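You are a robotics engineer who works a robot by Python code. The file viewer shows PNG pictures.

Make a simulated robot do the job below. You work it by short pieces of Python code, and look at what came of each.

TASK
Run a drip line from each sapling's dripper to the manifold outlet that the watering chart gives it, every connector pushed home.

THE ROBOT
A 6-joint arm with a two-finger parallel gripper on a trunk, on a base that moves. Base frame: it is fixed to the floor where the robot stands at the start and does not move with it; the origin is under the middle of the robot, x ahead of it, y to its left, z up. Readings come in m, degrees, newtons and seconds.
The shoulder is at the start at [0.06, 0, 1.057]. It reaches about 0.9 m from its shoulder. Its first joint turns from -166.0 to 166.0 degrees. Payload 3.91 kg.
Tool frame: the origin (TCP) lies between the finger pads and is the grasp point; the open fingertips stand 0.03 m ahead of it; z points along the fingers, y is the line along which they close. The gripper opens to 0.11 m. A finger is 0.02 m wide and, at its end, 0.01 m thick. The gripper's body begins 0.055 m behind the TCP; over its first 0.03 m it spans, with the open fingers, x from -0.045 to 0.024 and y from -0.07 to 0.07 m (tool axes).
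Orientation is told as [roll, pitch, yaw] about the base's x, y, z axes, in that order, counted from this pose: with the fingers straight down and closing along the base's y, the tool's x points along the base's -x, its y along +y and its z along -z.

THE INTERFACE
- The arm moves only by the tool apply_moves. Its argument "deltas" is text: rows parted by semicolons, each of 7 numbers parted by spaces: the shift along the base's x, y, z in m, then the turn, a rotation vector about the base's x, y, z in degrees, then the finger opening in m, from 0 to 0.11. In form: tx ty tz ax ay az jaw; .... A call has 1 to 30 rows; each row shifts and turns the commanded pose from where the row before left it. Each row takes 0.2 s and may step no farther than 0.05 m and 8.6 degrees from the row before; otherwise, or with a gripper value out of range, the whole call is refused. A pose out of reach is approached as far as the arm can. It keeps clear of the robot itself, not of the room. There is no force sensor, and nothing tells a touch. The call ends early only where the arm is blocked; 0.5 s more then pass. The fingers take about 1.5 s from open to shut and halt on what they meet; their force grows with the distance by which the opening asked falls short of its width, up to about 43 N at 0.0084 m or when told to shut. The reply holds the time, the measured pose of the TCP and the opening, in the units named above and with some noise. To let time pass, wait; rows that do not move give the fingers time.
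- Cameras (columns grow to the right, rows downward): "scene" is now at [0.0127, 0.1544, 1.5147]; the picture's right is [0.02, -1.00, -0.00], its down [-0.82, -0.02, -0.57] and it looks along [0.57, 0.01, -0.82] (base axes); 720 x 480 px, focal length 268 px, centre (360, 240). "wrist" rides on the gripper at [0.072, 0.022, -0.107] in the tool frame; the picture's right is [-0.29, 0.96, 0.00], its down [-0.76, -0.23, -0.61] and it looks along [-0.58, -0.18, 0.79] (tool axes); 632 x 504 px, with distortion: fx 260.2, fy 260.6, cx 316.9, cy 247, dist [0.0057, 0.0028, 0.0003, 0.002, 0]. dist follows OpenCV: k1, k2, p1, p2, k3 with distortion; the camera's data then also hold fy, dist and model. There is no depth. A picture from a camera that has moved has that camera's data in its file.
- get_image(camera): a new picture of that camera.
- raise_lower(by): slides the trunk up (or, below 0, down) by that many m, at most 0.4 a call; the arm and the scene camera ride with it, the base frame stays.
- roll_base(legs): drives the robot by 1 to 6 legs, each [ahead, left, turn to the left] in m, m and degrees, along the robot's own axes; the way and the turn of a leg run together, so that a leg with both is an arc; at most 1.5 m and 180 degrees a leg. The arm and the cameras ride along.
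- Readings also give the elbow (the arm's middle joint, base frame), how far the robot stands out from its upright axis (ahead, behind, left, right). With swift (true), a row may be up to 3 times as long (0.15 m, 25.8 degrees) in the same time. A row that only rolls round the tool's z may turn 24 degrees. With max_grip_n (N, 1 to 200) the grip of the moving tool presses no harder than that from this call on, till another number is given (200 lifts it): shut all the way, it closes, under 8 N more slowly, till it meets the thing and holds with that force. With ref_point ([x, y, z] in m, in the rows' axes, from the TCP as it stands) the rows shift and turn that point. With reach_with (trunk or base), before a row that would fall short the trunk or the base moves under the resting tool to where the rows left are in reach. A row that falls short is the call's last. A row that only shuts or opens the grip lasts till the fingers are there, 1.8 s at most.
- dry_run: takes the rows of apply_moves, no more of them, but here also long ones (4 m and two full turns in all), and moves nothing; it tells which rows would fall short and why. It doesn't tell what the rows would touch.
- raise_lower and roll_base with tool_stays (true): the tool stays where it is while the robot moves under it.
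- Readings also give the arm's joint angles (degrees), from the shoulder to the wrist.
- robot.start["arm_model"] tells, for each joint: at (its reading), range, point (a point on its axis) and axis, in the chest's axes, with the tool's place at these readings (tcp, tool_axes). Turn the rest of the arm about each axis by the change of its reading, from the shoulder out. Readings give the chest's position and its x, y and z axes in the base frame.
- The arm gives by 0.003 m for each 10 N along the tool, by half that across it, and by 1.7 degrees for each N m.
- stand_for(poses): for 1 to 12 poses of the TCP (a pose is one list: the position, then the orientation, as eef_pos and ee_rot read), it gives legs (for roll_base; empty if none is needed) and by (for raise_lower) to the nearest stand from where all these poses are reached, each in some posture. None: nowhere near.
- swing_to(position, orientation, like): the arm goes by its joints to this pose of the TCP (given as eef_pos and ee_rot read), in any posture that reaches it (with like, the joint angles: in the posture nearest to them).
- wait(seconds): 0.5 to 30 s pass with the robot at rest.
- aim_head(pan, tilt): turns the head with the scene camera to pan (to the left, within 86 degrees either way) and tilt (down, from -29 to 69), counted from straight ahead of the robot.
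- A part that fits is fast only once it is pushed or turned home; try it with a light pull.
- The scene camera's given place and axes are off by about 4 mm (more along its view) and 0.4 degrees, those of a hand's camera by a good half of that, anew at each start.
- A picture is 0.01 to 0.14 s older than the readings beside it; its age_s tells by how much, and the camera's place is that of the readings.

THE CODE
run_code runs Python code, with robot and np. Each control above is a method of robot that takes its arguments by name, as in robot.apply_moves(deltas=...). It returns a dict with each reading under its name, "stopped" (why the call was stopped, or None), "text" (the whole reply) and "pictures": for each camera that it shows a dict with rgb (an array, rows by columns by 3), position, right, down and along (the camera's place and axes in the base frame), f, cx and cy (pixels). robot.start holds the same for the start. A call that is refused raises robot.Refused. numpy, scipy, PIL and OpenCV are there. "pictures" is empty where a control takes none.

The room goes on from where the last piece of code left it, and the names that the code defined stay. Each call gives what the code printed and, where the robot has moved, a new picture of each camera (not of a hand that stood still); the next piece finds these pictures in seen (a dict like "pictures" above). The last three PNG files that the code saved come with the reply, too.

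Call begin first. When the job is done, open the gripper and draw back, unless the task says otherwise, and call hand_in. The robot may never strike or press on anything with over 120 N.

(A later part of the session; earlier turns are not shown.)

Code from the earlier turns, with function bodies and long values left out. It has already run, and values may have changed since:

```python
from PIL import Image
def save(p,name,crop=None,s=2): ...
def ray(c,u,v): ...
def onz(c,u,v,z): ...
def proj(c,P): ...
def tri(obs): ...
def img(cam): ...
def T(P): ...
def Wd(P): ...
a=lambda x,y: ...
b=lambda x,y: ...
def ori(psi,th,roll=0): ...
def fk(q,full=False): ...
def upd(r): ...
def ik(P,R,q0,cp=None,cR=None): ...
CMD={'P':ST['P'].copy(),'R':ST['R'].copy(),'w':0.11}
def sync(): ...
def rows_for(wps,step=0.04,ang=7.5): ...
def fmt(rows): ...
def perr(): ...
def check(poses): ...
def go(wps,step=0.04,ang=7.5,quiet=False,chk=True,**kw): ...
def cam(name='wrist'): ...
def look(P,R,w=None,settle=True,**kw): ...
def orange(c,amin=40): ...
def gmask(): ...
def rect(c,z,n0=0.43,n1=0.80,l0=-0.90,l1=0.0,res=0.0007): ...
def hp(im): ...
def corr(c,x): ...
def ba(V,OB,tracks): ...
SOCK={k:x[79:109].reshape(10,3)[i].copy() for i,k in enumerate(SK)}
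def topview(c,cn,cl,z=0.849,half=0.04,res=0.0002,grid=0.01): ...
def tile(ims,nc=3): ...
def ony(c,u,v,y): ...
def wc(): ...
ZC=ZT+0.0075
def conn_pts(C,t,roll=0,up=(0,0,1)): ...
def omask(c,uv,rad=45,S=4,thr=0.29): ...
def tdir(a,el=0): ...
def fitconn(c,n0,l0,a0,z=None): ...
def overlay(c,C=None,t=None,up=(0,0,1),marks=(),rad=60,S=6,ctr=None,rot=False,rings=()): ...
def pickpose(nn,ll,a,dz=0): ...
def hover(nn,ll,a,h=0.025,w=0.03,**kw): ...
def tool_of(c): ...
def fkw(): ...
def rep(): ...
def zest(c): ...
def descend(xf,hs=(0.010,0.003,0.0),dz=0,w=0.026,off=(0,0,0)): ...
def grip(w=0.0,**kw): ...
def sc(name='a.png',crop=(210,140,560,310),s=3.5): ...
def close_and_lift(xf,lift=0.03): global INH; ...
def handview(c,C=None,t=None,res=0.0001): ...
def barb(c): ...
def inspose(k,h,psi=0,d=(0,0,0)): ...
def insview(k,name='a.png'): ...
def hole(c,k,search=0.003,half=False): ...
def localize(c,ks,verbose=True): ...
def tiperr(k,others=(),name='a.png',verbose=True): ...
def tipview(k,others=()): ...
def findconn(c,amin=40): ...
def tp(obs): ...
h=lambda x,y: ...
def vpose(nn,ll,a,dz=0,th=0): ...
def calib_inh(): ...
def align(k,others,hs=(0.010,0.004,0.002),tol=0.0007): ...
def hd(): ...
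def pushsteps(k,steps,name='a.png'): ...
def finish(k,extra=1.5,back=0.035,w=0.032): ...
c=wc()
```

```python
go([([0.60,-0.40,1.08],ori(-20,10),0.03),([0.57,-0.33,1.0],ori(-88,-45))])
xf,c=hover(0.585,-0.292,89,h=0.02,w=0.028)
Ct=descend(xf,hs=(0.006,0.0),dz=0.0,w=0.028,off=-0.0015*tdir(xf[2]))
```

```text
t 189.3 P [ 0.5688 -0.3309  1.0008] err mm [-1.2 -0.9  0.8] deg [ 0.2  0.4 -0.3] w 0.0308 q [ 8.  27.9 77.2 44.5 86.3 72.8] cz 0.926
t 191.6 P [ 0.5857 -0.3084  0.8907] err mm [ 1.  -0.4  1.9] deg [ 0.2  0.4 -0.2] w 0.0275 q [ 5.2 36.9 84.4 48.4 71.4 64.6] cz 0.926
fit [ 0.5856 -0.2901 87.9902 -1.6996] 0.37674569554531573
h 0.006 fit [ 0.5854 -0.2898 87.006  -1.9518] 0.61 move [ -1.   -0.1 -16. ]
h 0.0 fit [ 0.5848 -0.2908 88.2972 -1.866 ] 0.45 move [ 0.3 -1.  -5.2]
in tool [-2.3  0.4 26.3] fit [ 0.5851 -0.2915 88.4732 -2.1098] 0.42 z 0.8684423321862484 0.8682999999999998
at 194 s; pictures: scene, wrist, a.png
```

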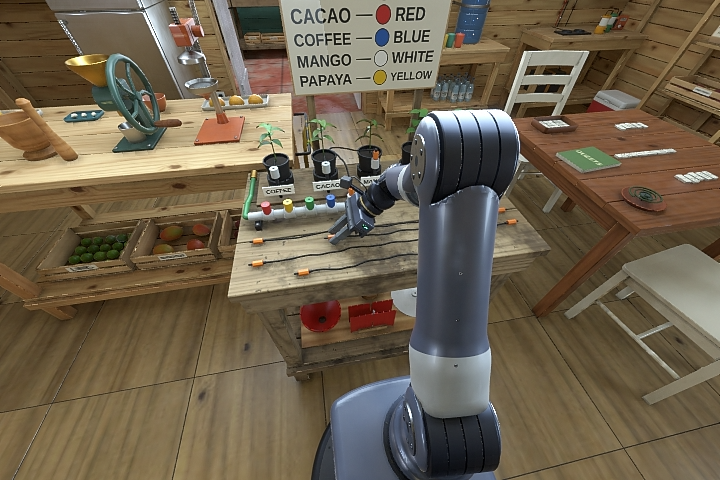

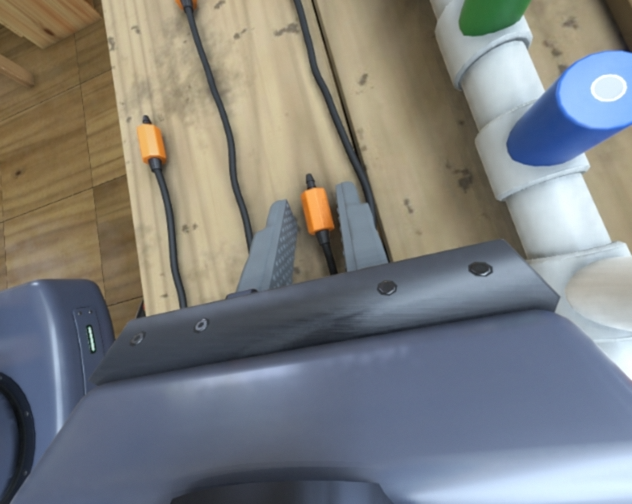

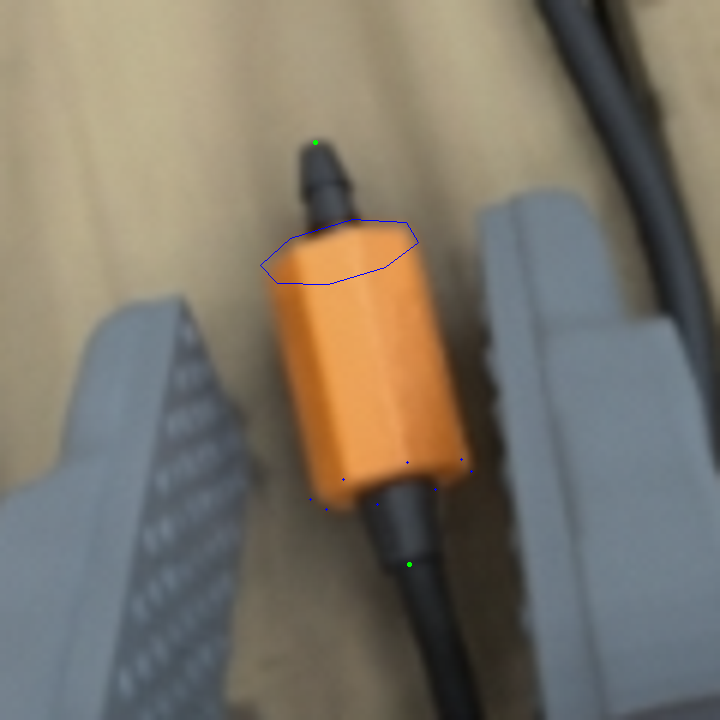

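```python
close_and_lift(xf);calib_inh()
Image.open('a.png').save('c.png')
P,R=inspose('blu',0.025,psi=-25)
go([([0.585,-0.30,0.96],),([0.60,-0.285,0.99],ori(-50,10)),(P+[-0.025,0.01,0.01],R),(P,R)],0.02,6);upd(robot.wait(seconds=0.5))
e,c,_=tiperr('blu',['grn','yel']);print(barb(c));s=sc('b.png')
```

```text
in tool [-2.4  0.4 26.2]
t 194.2 P [ 0.5842 -0.3084  0.8684] err mm [0.2 0.7 0.8] deg [0.2 0.7 0.2] w 0.014 q [ 5.2 38.7 85.9 49.5 68.8 62.5] cz 0.926
t 195.6 P [ 0.5836 -0.3079  0.8997] err mm [-0.5  1.2  2.1] deg [0.2 0.6 0.1] w 0.014 q [ 5.3 35.8 84.6 48.2 71.6 66. ] cz 0.926
{'y': np.float64(0.22), 'w': [np.float64(4.9), np.float64(5.3), np.float64(4.6), np.float64(4.1)], 'tip': np.float64(23.4), 'front': np.float64(13.7), 'rear': np.float64(-12.2)}
[-0.003   0.0002  0.0256] [0.705  0.     0.7092]
t 201.8 P [ 0.6644 -0.2908  0.9794] err mm [-0.4  1.1  3.5] deg [-0.1 -0.2 -0.4] w 0.014 q [-23.9  28.2  80.6 -45.8  48.5  74. ] cz 0.926
   blu [296.9 133.9] 106 [-1.   0.4]
   grn [386.5  71.9] 161 [-0.8  0.2]
tip-sock [-0.2  2.2 28.4] axis [ 0.002 -0.003 -1.   ]
{'y': np.float64(0.65), 'w': [np.float64(3.4), np.float64(3.2), np.float64(5.7), np.float64(5.2)], 'tip': np.float64(24.3), 'front': np.float64(14.4), 'rear': np.float64(-11.6)}
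at 202 s; pictures: scene, wrist, c.png, a.png, b.png
```

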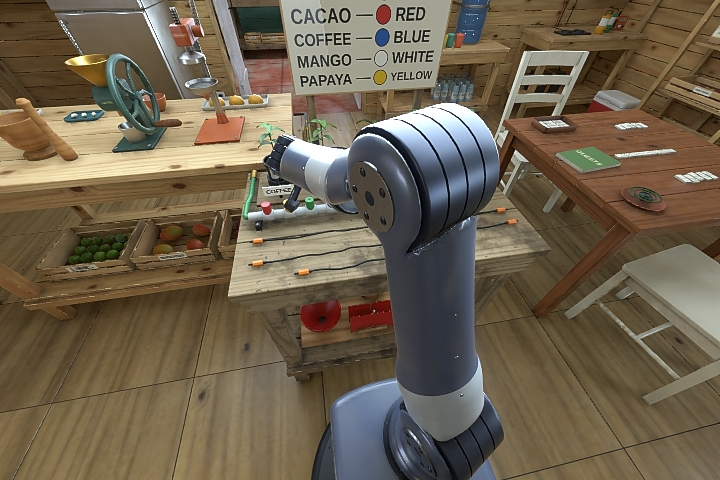

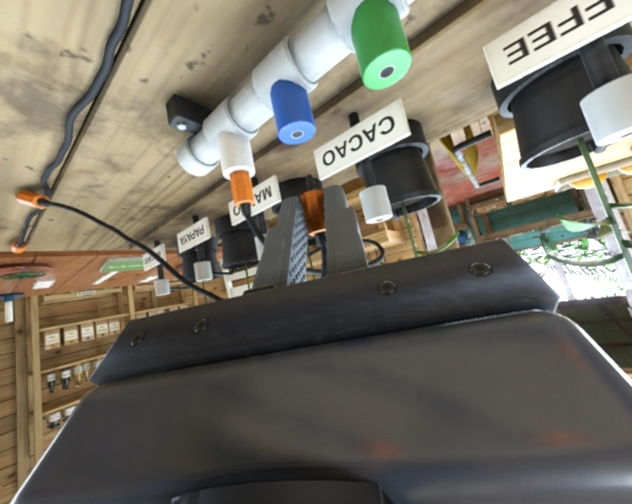

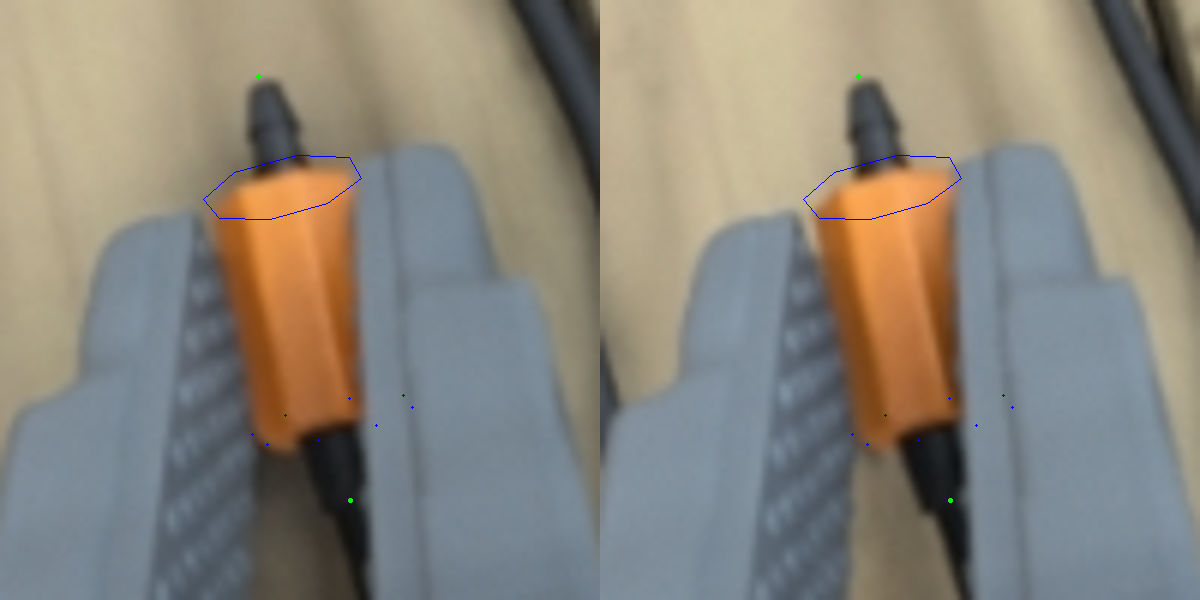

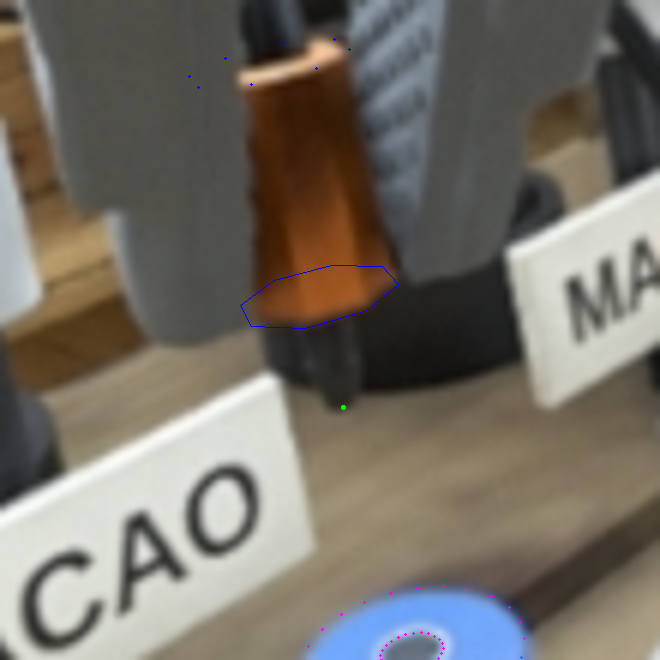

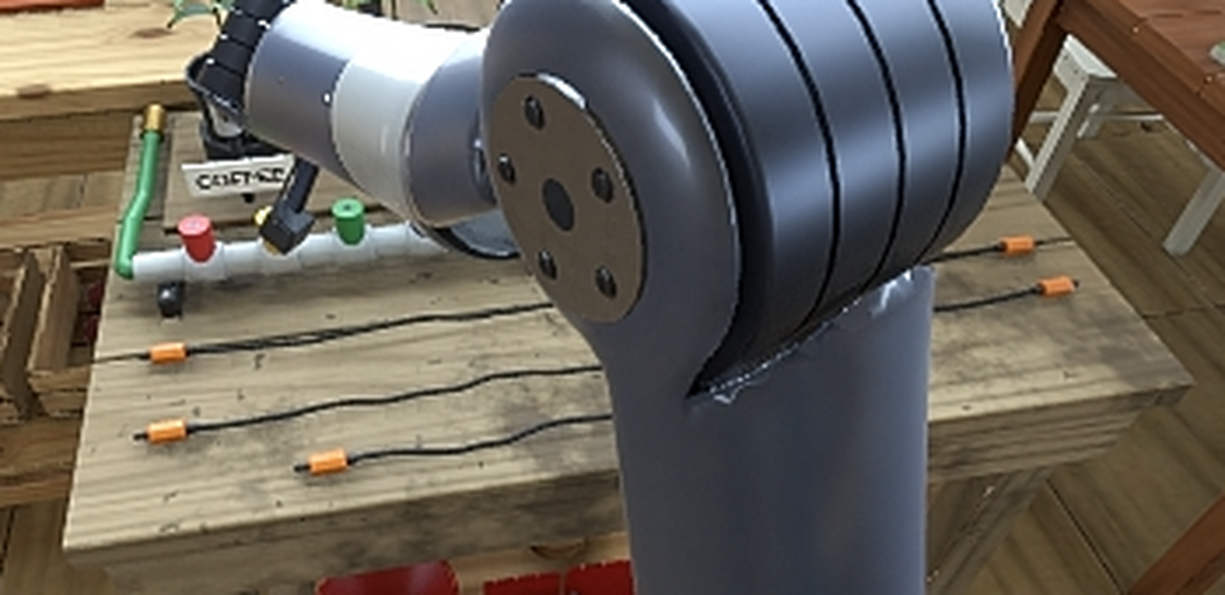

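```python
e=align('blu',['grn','yel'])
if np.hypot(*e[:2])>0.0009: e=align('blu',['grn','yel'],hs=(0.002,))
if np.hypot(*e[:2])<0.0012: pushsteps('blu',[(0,-3.5),(0.0,-3)],'b.png')
```

```text
tip-sock [-0.2  2.2 28.4] axis [ 0.002 -0.003 -1.   ]
tip-sock [ 0.7 -1.7  9.2] axis [ 0.002 -0.002 -1.   ]
tip-sock [ 2.2 -2.3  1.9] axis [ 0.002 -0.008 -1.   ]
tip-sock [-0.9  1.6  3.2] axis [ 0.003 -0.002 -1.   ]
tip-sock [-0.9  1.6  3.2] axis [ 0.003 -0.002 -1.   ]
tip-sock [-0.8  0.5  1.1] axis [ 0.002 -0.002 -1.   ]
tip-sock [ 0.9  1.9 -0.5] eef [-1.4  0.6 -0.9] arm err [0.2 0.7 2.2] [-0.1 -0.  -0.5]
tip-sock [-1.   0.9 -4.1] eef [-0.4 -0.4 -3.1] arm err [ 0.9 -0.3  2.9] [-0.1 -0.2 -0.4]
at 210 s; pictures: scene, wrist, a.png, b.png
```

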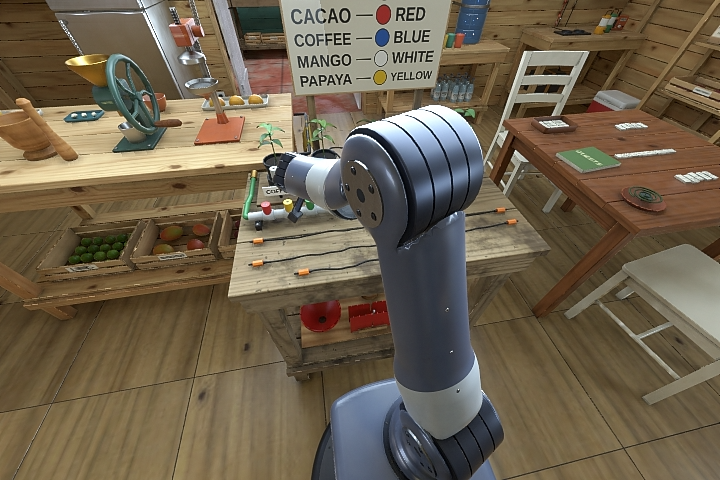

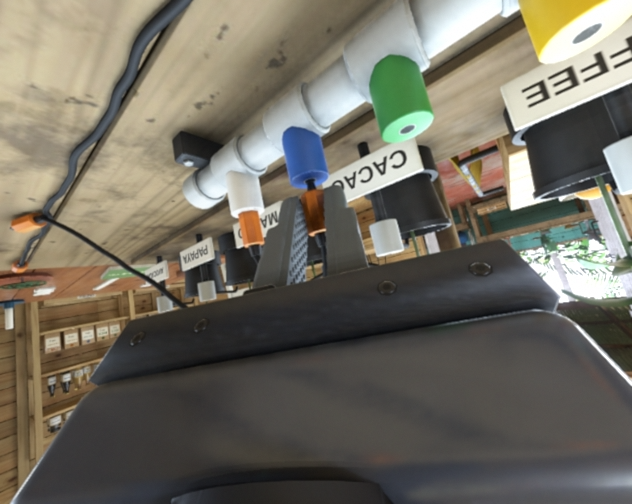

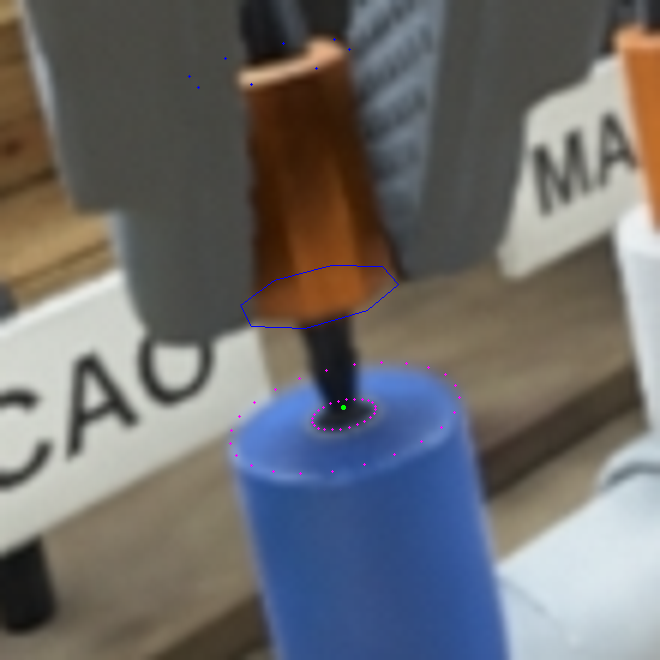

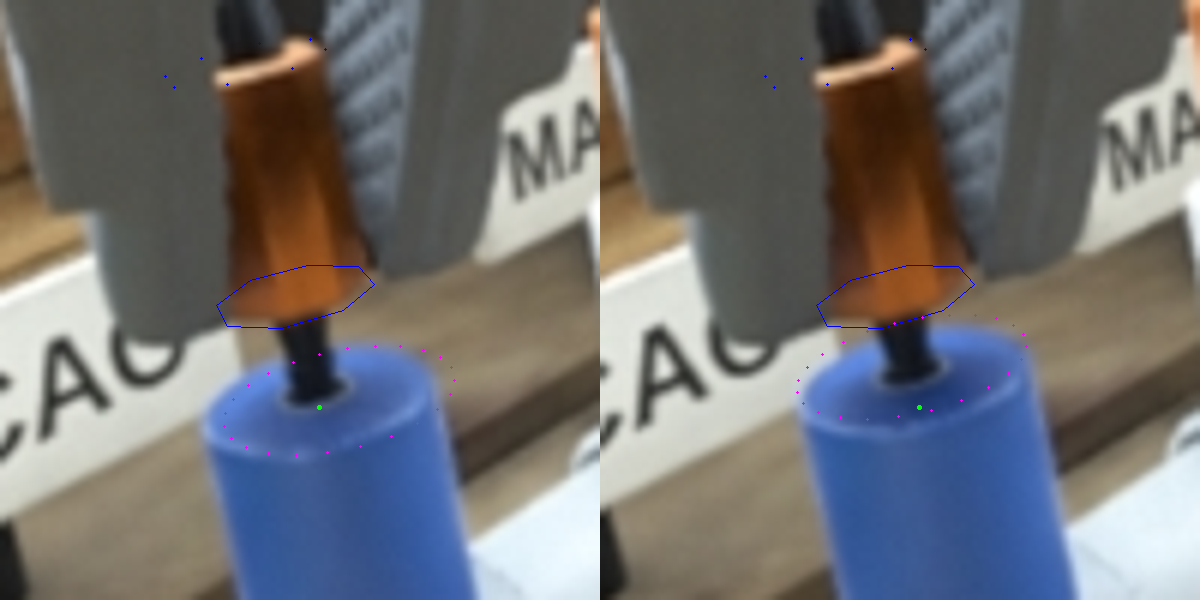

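```python
pushsteps('blu',[(0.4,-5),(0.7,-5),(0.6,-3.5),(0.5,-2.5)])
```

```text
tip-sock [-0.7  0.2 -7.3] eef [-0.2  1.3 -5.9] arm err [0.5 1.6 5. ] [-0.2 -0.6 -0.4]
tip-sock [ -1.    1.4 -12.9] eef [  0.    0.7 -10.7] arm err [0.1 1.2 5.2] [-0.1 -0.7 -0.3]
tip-sock [ -0.5   0.8 -13.1] eef [  0.3   1.3 -11.7] arm err [-0.3  2.3  7.6] [-0.4 -0.9 -0.6]
tip-sock [ -0.5   0.8 -13.1] eef [  0.2   1.3 -11.7] arm err [-0.8  2.6 10.1] [-0.4 -0.9 -0.5]
at 214 s; pictures: scene, wrist, a.png
```

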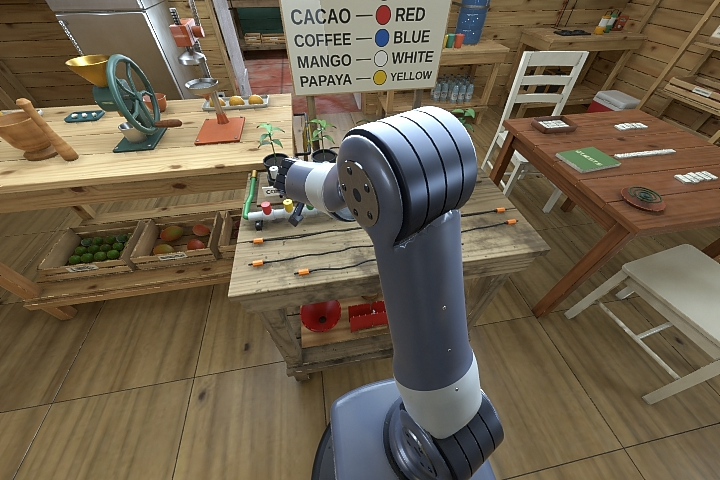

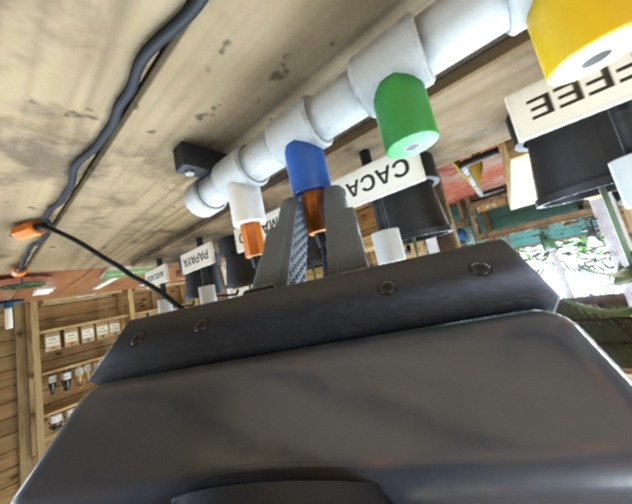

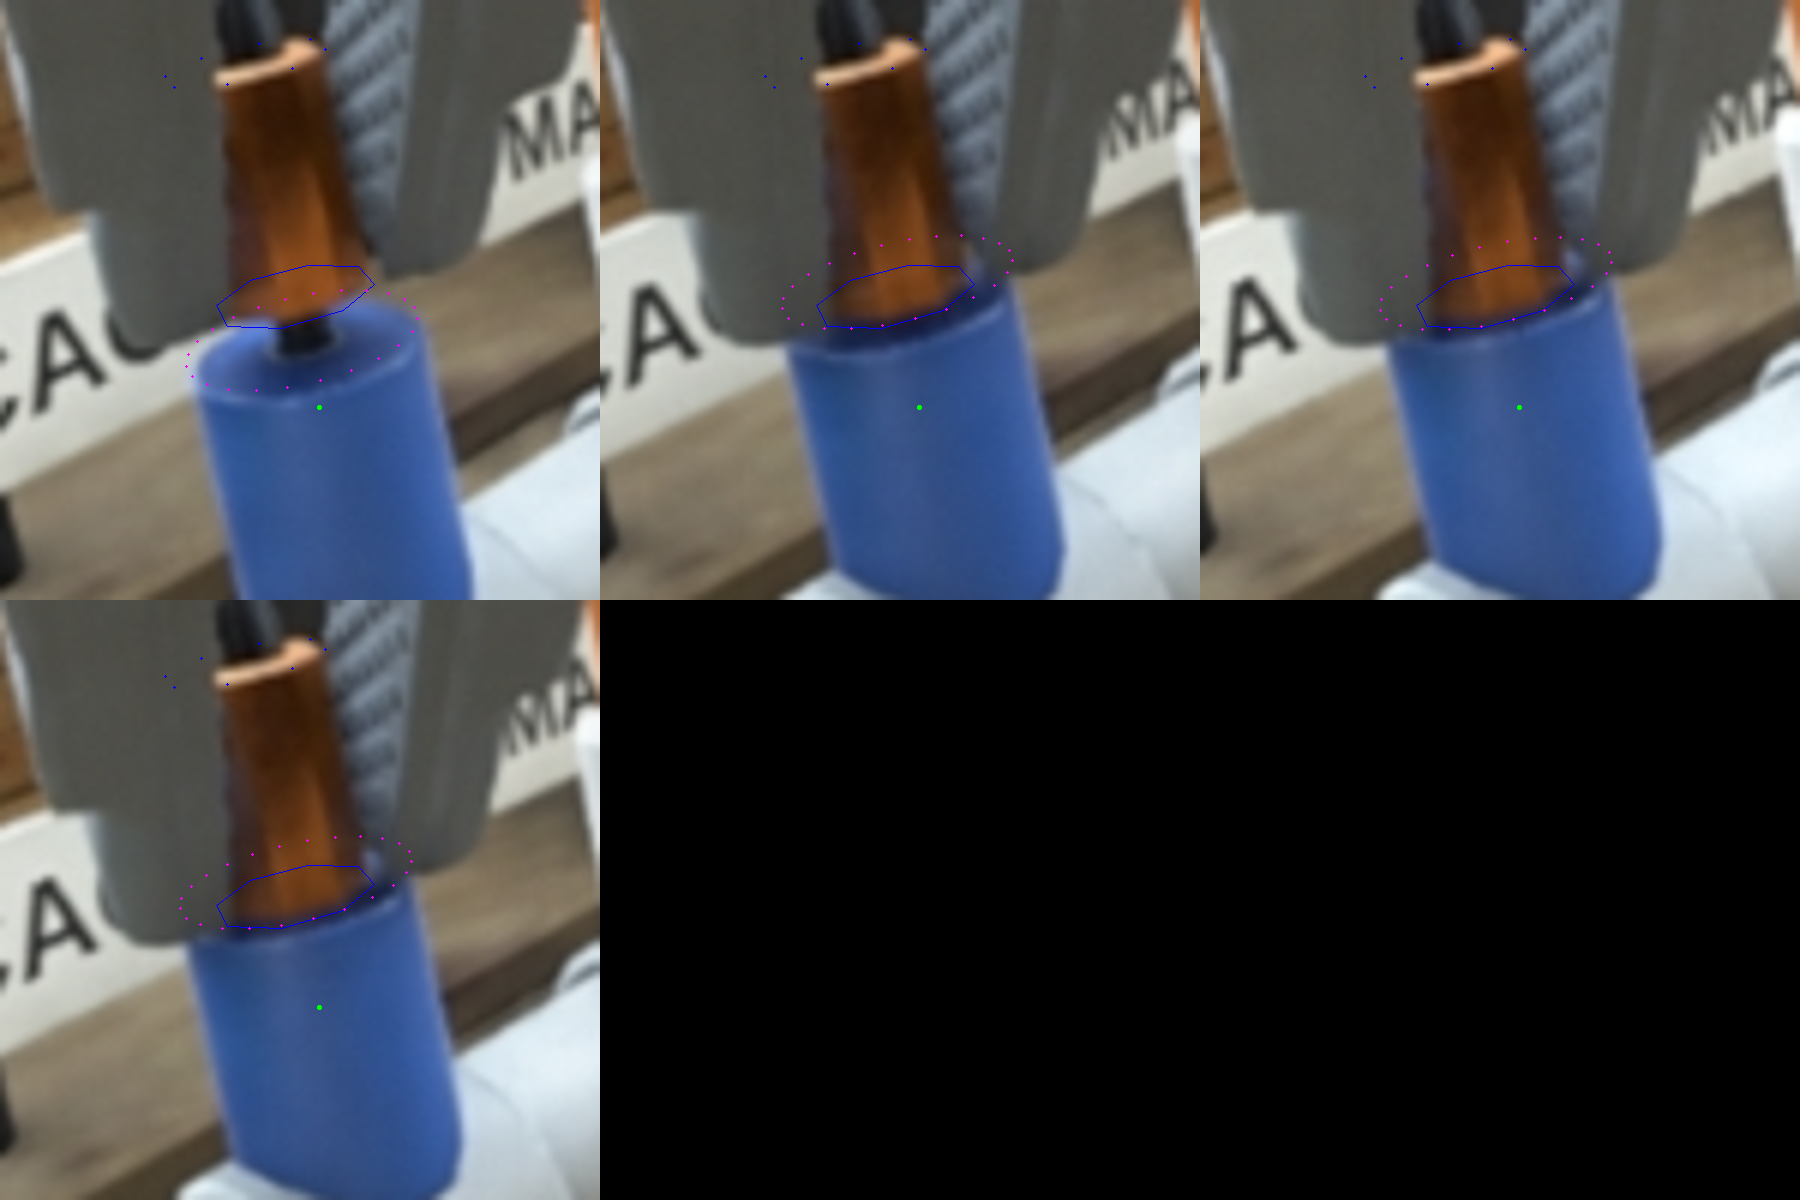

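```python
finish('blu',extra=0)
go([(CMD['P']-hd()*0.04+[0,0,0.03],),([0.57,-0.27,1.11],ori(-10,25)),([0.56,-0.45,1.11],ori(40,-5)),([0.58,-0.60,1.0],ori(85,-40))])
upd(robot.wait(seconds=0.5));c=wc();findconn(c);s=sc('b.png')
Image.fromarray(topview(c,0.60,-0.66,z=ZC,half=0.12,res=0.0003,grid=0.02)).save('c.png')
```

```text
tip-sock [ -0.5   0.8 -13.1] eef [  0.2   1.3 -11.7] arm err [-0.8  2.6 10.1] [-0.4 -0.9 -0.5]
tip-sock [ -0.4   0.7 -12.8] eef [  0.2   1.4 -11.6] arm err [1.9 1.4 0.7] [-0.2 -0.4 -0.4]
tip-sock [ -0.    0.3 -11.3] eef [  0.2   1.4 -11.6] arm err [ 2.7  1.1 -2.1] [-0.2 -0.  -0.4]
tip-sock [  0.1   0.9 -14.4] eef [  0.3   1.5 -11.6] arm err [1.9 1.6 2.2] [-0.4 -0.5 -0.6]
t 220.1 P [ 0.6315 -0.2736  0.9437] err mm [0.2 3.2 0.8] deg [ 0.1 -0.1 -0.6] w 0.0324 q [-27.5  27.6  88.4 -51.2  46.3  84.3] cz 0.927
t 225.5 P [ 0.5806 -0.6008  1.0032] err mm [ 0.6 -0.8  3.2] deg [-0.2 -0.1  0.1] w 0.0324 q [  6.9  29.5  72.3 -40.9  79.6 -83.6] cz 0.928
  orange at [305.  57.] [ 0.5578 -0.8154  0.8482] 290
  orange at [263.  80.] [ 0.6119 -0.8118  0.8482] 257
  orange at [415. 207.] [ 0.5003 -0.6136  0.8482] 363
  orange at [329. 255.] [ 0.6009 -0.5941  0.8482] 304
at 226 s; pictures: scene, wrist, a.png, b.png, c.png
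```

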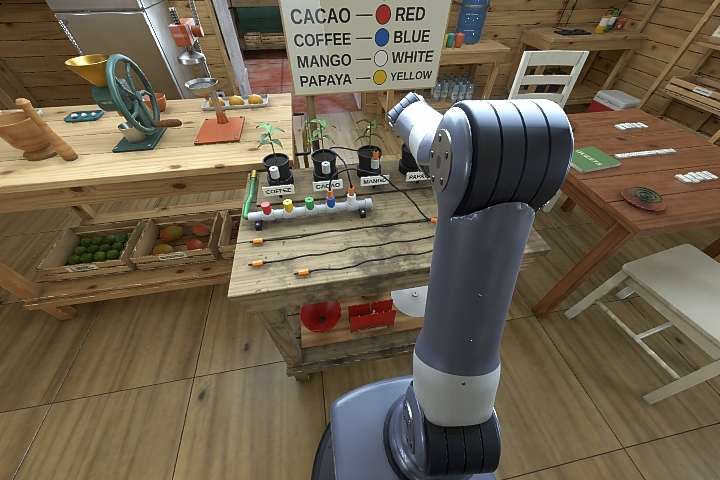

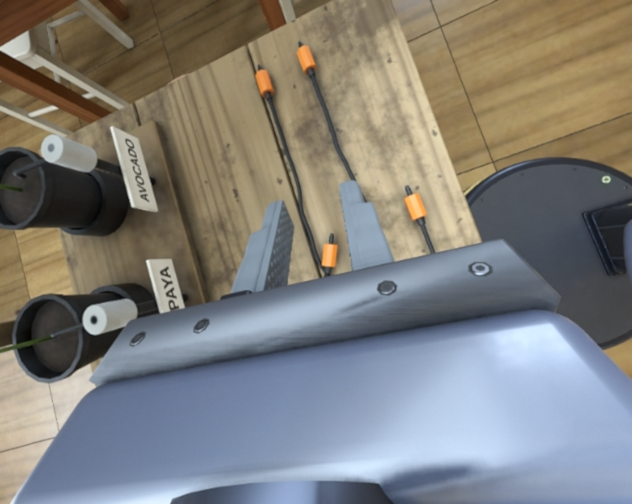

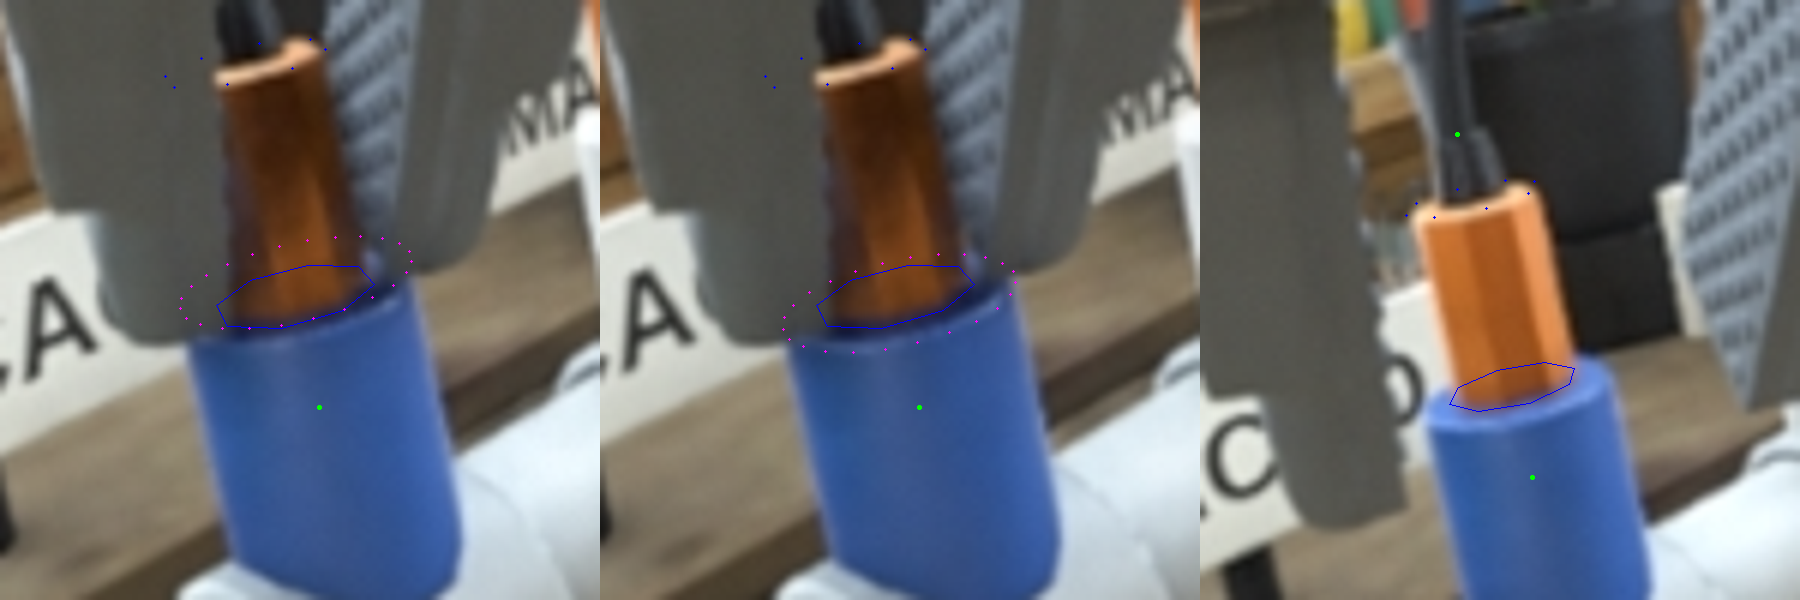

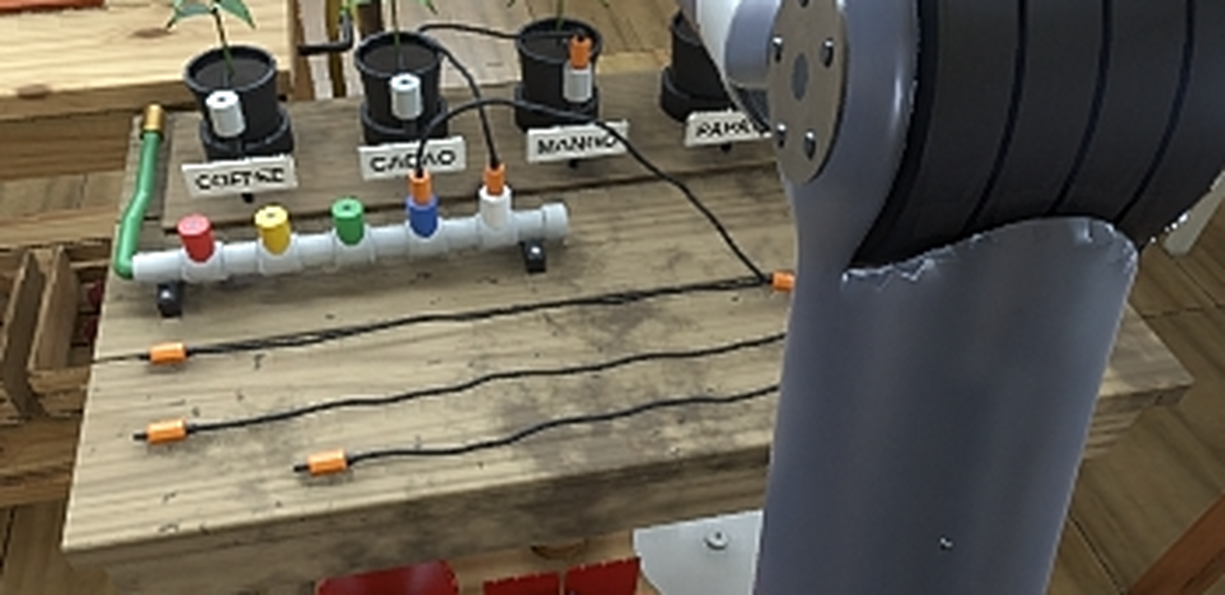

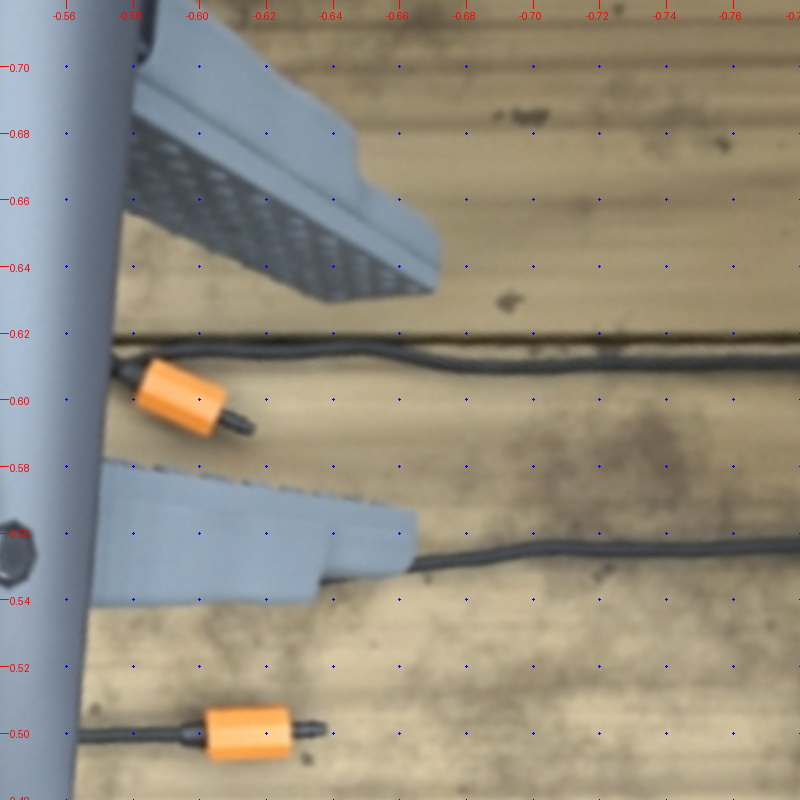

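```python
xf,c=hover(0.600,-0.595,-114,h=0.015,w=0.028)
s=sc('b.png')
```

```text
t 228.0 P [ 0.6065 -0.5777  0.8847] err mm [0.  2.7 0.9] deg [-0.2 -0.5  0.1] w 0.0279 q [  3.5  47.9  65.9 -41.8  86.4 -58.8] cz 0.928
fit [   0.6004   -0.5943 -115.3835   -1.4157] 0.29394967247143017
at 228 s; pictures: scene, wrist, a.png, b.png
```

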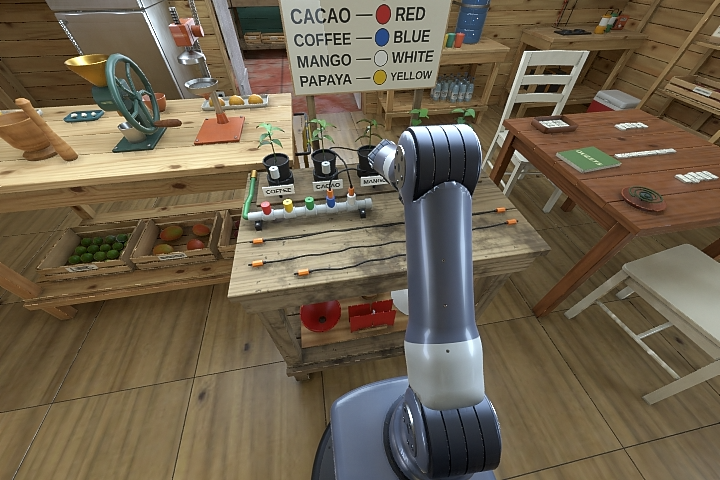

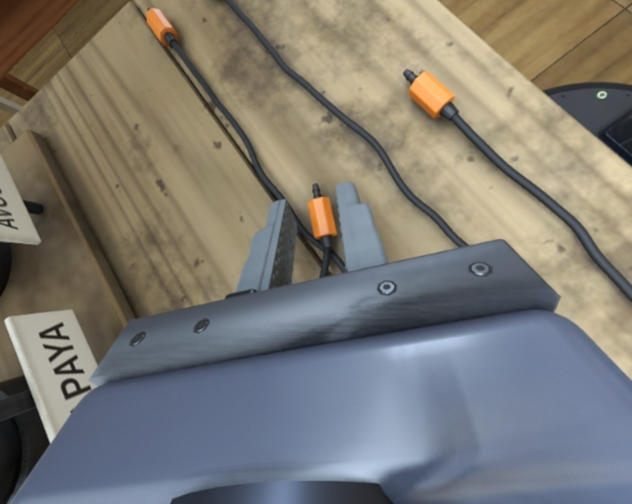

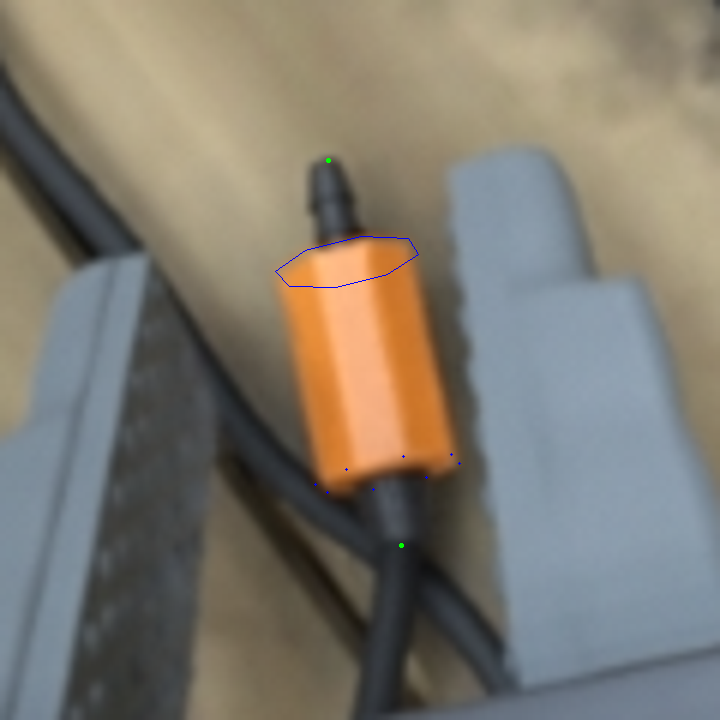

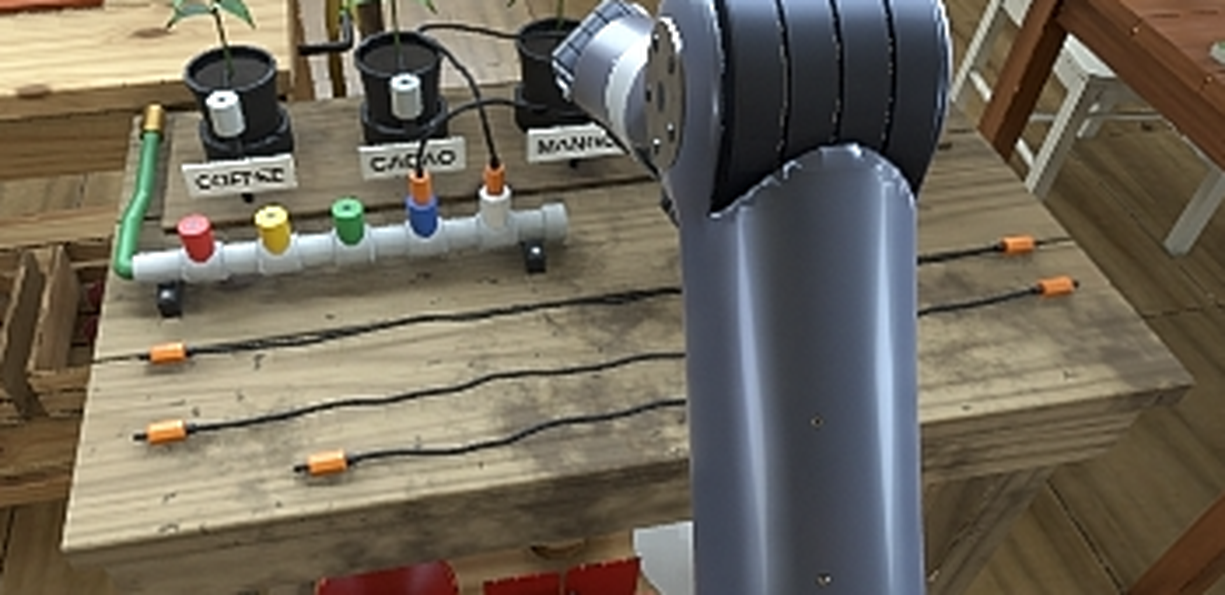

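```python
Ct=descend(xf,hs=(0.006,0.0),dz=0.0032,w=0.026)
grip(0)
z0=CMD['P'][2]
P,R=pickpose(0.648,-0.612,-100);P[2]=z0
go([(CMD['P']+[0,0,0.01],),(P+[0,0,0.01],R),(P+[0,0,0.0005],)],step=0.01)
grip(0.03)
go([(CMD['P']+[0,0,0.012],)],step=0.008);upd(robot.wait(seconds=0.5))
c=wc();xf,e=fitconn(c,0.648,-0.612,-100);print(xf,e)
Ct=descend(xf,hs=(0.005,0.0),dz=0.0,w=0.03,off=-0.0015*tdir(xf[2]))
```

```text
h 0.006 fit [   0.6003   -0.5943 -115.122    -1.4724] 0.28 move [ 0.2 -1.  -7.6]
h 0.0 fit [   0.5995   -0.5927 -115.4884   -1.6374] 0.31 move [-0.7  1.4 -5.4]
in tool [-6.9 -0.1 28.8] fit [   0.5986   -0.5935 -115.4455   -1.6248] 0.35 z 0.8734682753962725 0.8732999999999999
t 230.5 P [ 0.6066 -0.5794  0.8736] err mm [0.6 0.6 2.8] deg [-0.3 -0.3 -0.1] w 0.0137 q [  3.7  49.3  65.5 -41.4  86.5 -57.2] cz 0.928
t 232.4 P [ 0.6516 -0.5955  0.8729] err mm [0.9 0.8 1.6] deg [-0.5 -0.6 -0.1] w 0.0135 q [  4.1  50.4  63.6 -46.7  76.9 -67.9] cz 0.928
t 233.0 P [ 0.6504 -0.595   0.8705] err mm [-0.4  1.3 -0.8] deg [ 0.1 -0.2 -0. ] w 0.0304 q [  4.2  50.6  63.4 -46.2  77.1 -68.5] cz 0.928
t 233.9 P [ 0.6515 -0.5951  0.885 ] err mm [0.7 1.1 1.7] deg [ 0.1 -0.2 -0. ] w 0.0304 q [  4.2  49.6  62.6 -45.9  78.3 -69.8] cz 0.928
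[  0.648   -0.6101 -99.9976  -1.6   ] 0.35316918438445116
h 0.005 fit [   0.648    -0.6102 -100.0311   -1.622 ] 0.34 move [ -1.1   2.1 -10.7]
h 0.0 fit [   0.6474   -0.6102 -100.5119   -1.8278] 0.42 move [ 0.1 -1.6 -5.7]
in tool [-2.   0.7 26.2] fit [   0.6482   -0.6108 -100.813    -1.7456] 0.29 z 0.8678933750309046 0.8682999999999998
at 236 s; pictures: scene, wrist, a.png
```

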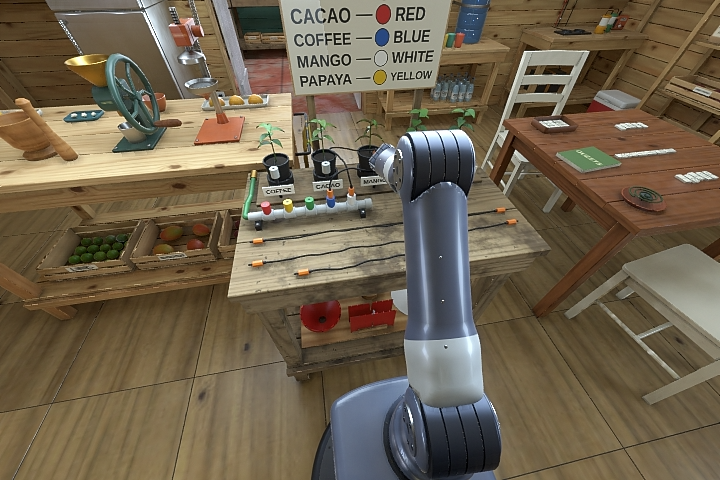

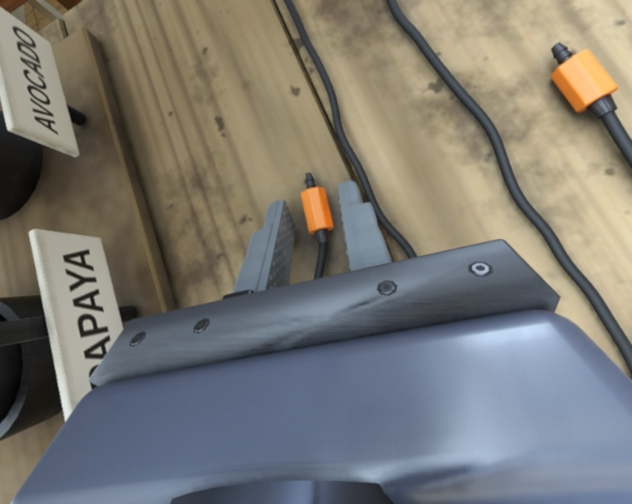

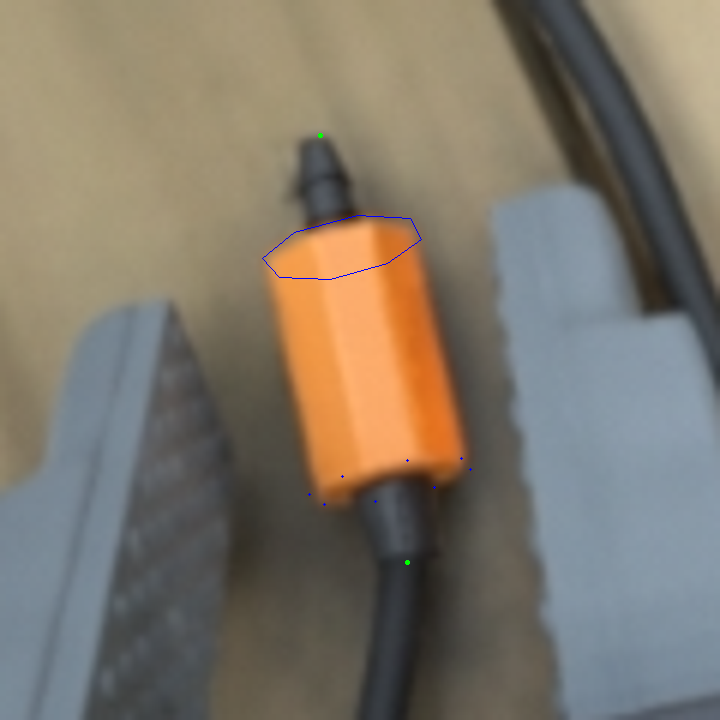

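```python
close_and_lift(xf);calib_inh()
Image.open('a.png').save('c.png')
go([([0.61,-0.55,0.98],ori(70,-20)),([0.53,-0.43,1.03],ori(35,15)),([0.49,-0.29,1.04],ori(0,25))],0.02,6)
s=sc('a.png',(210,80,560,290))
go([([0.55,-0.14,1.04],ori(-25,38)),([0.66,-0.10,1.04],ori(-25,44))],0.02,6)
s=sc('b.png',(180,80,530,290))
```

```text
in tool [-2.   0.7 26.1]
t 236.5 P [ 0.6493 -0.5932  0.8678] err mm [-0.4  2.5  0.9] deg [-0.2 -0.3 -0.1] w 0.014 q [  4.   50.6  63.9 -46.3  76.8 -67.9] cz 0.928
t 238.0 P [ 0.6504 -0.595   0.8998] err mm [0.7 0.8 2.9] deg [-0.1 -0.3 -0.2] w 0.014 q [  4.2  48.3  62.3 -45.7  79.4 -70.8] cz 0.928
{'y': np.float64(0.27), 'w': [np.float64(4.9), np.float64(5.1), np.float64(4.6), np.float64(4.3)], 'tip': np.float64(23.7), 'front': np.float64(14.0), 'rear': np.float64(-11.6)}
[-0.0024  0.0003  0.0257] [0.7073 0.     0.7069]
t 243.3 P [ 0.4899 -0.2885  1.0412] err mm [-0.1  1.5  1.2] deg [ 0.1  0.2 -0.1] w 0.014 q [-23.2   1.3  94.4 -10.7  61.6  26.6] cz 0.927
t 246.8 P [ 0.6585 -0.0984  1.0415] err mm [-1.5  1.6  1.5] deg [ 0.4 -0.1 -0.3] w 0.014 q [-42.1  41.4  48.4 -41.5  74.6  73.7] cz 0.926
at 247 s; pictures: scene, wrist, c.png, a.png, b.png
```

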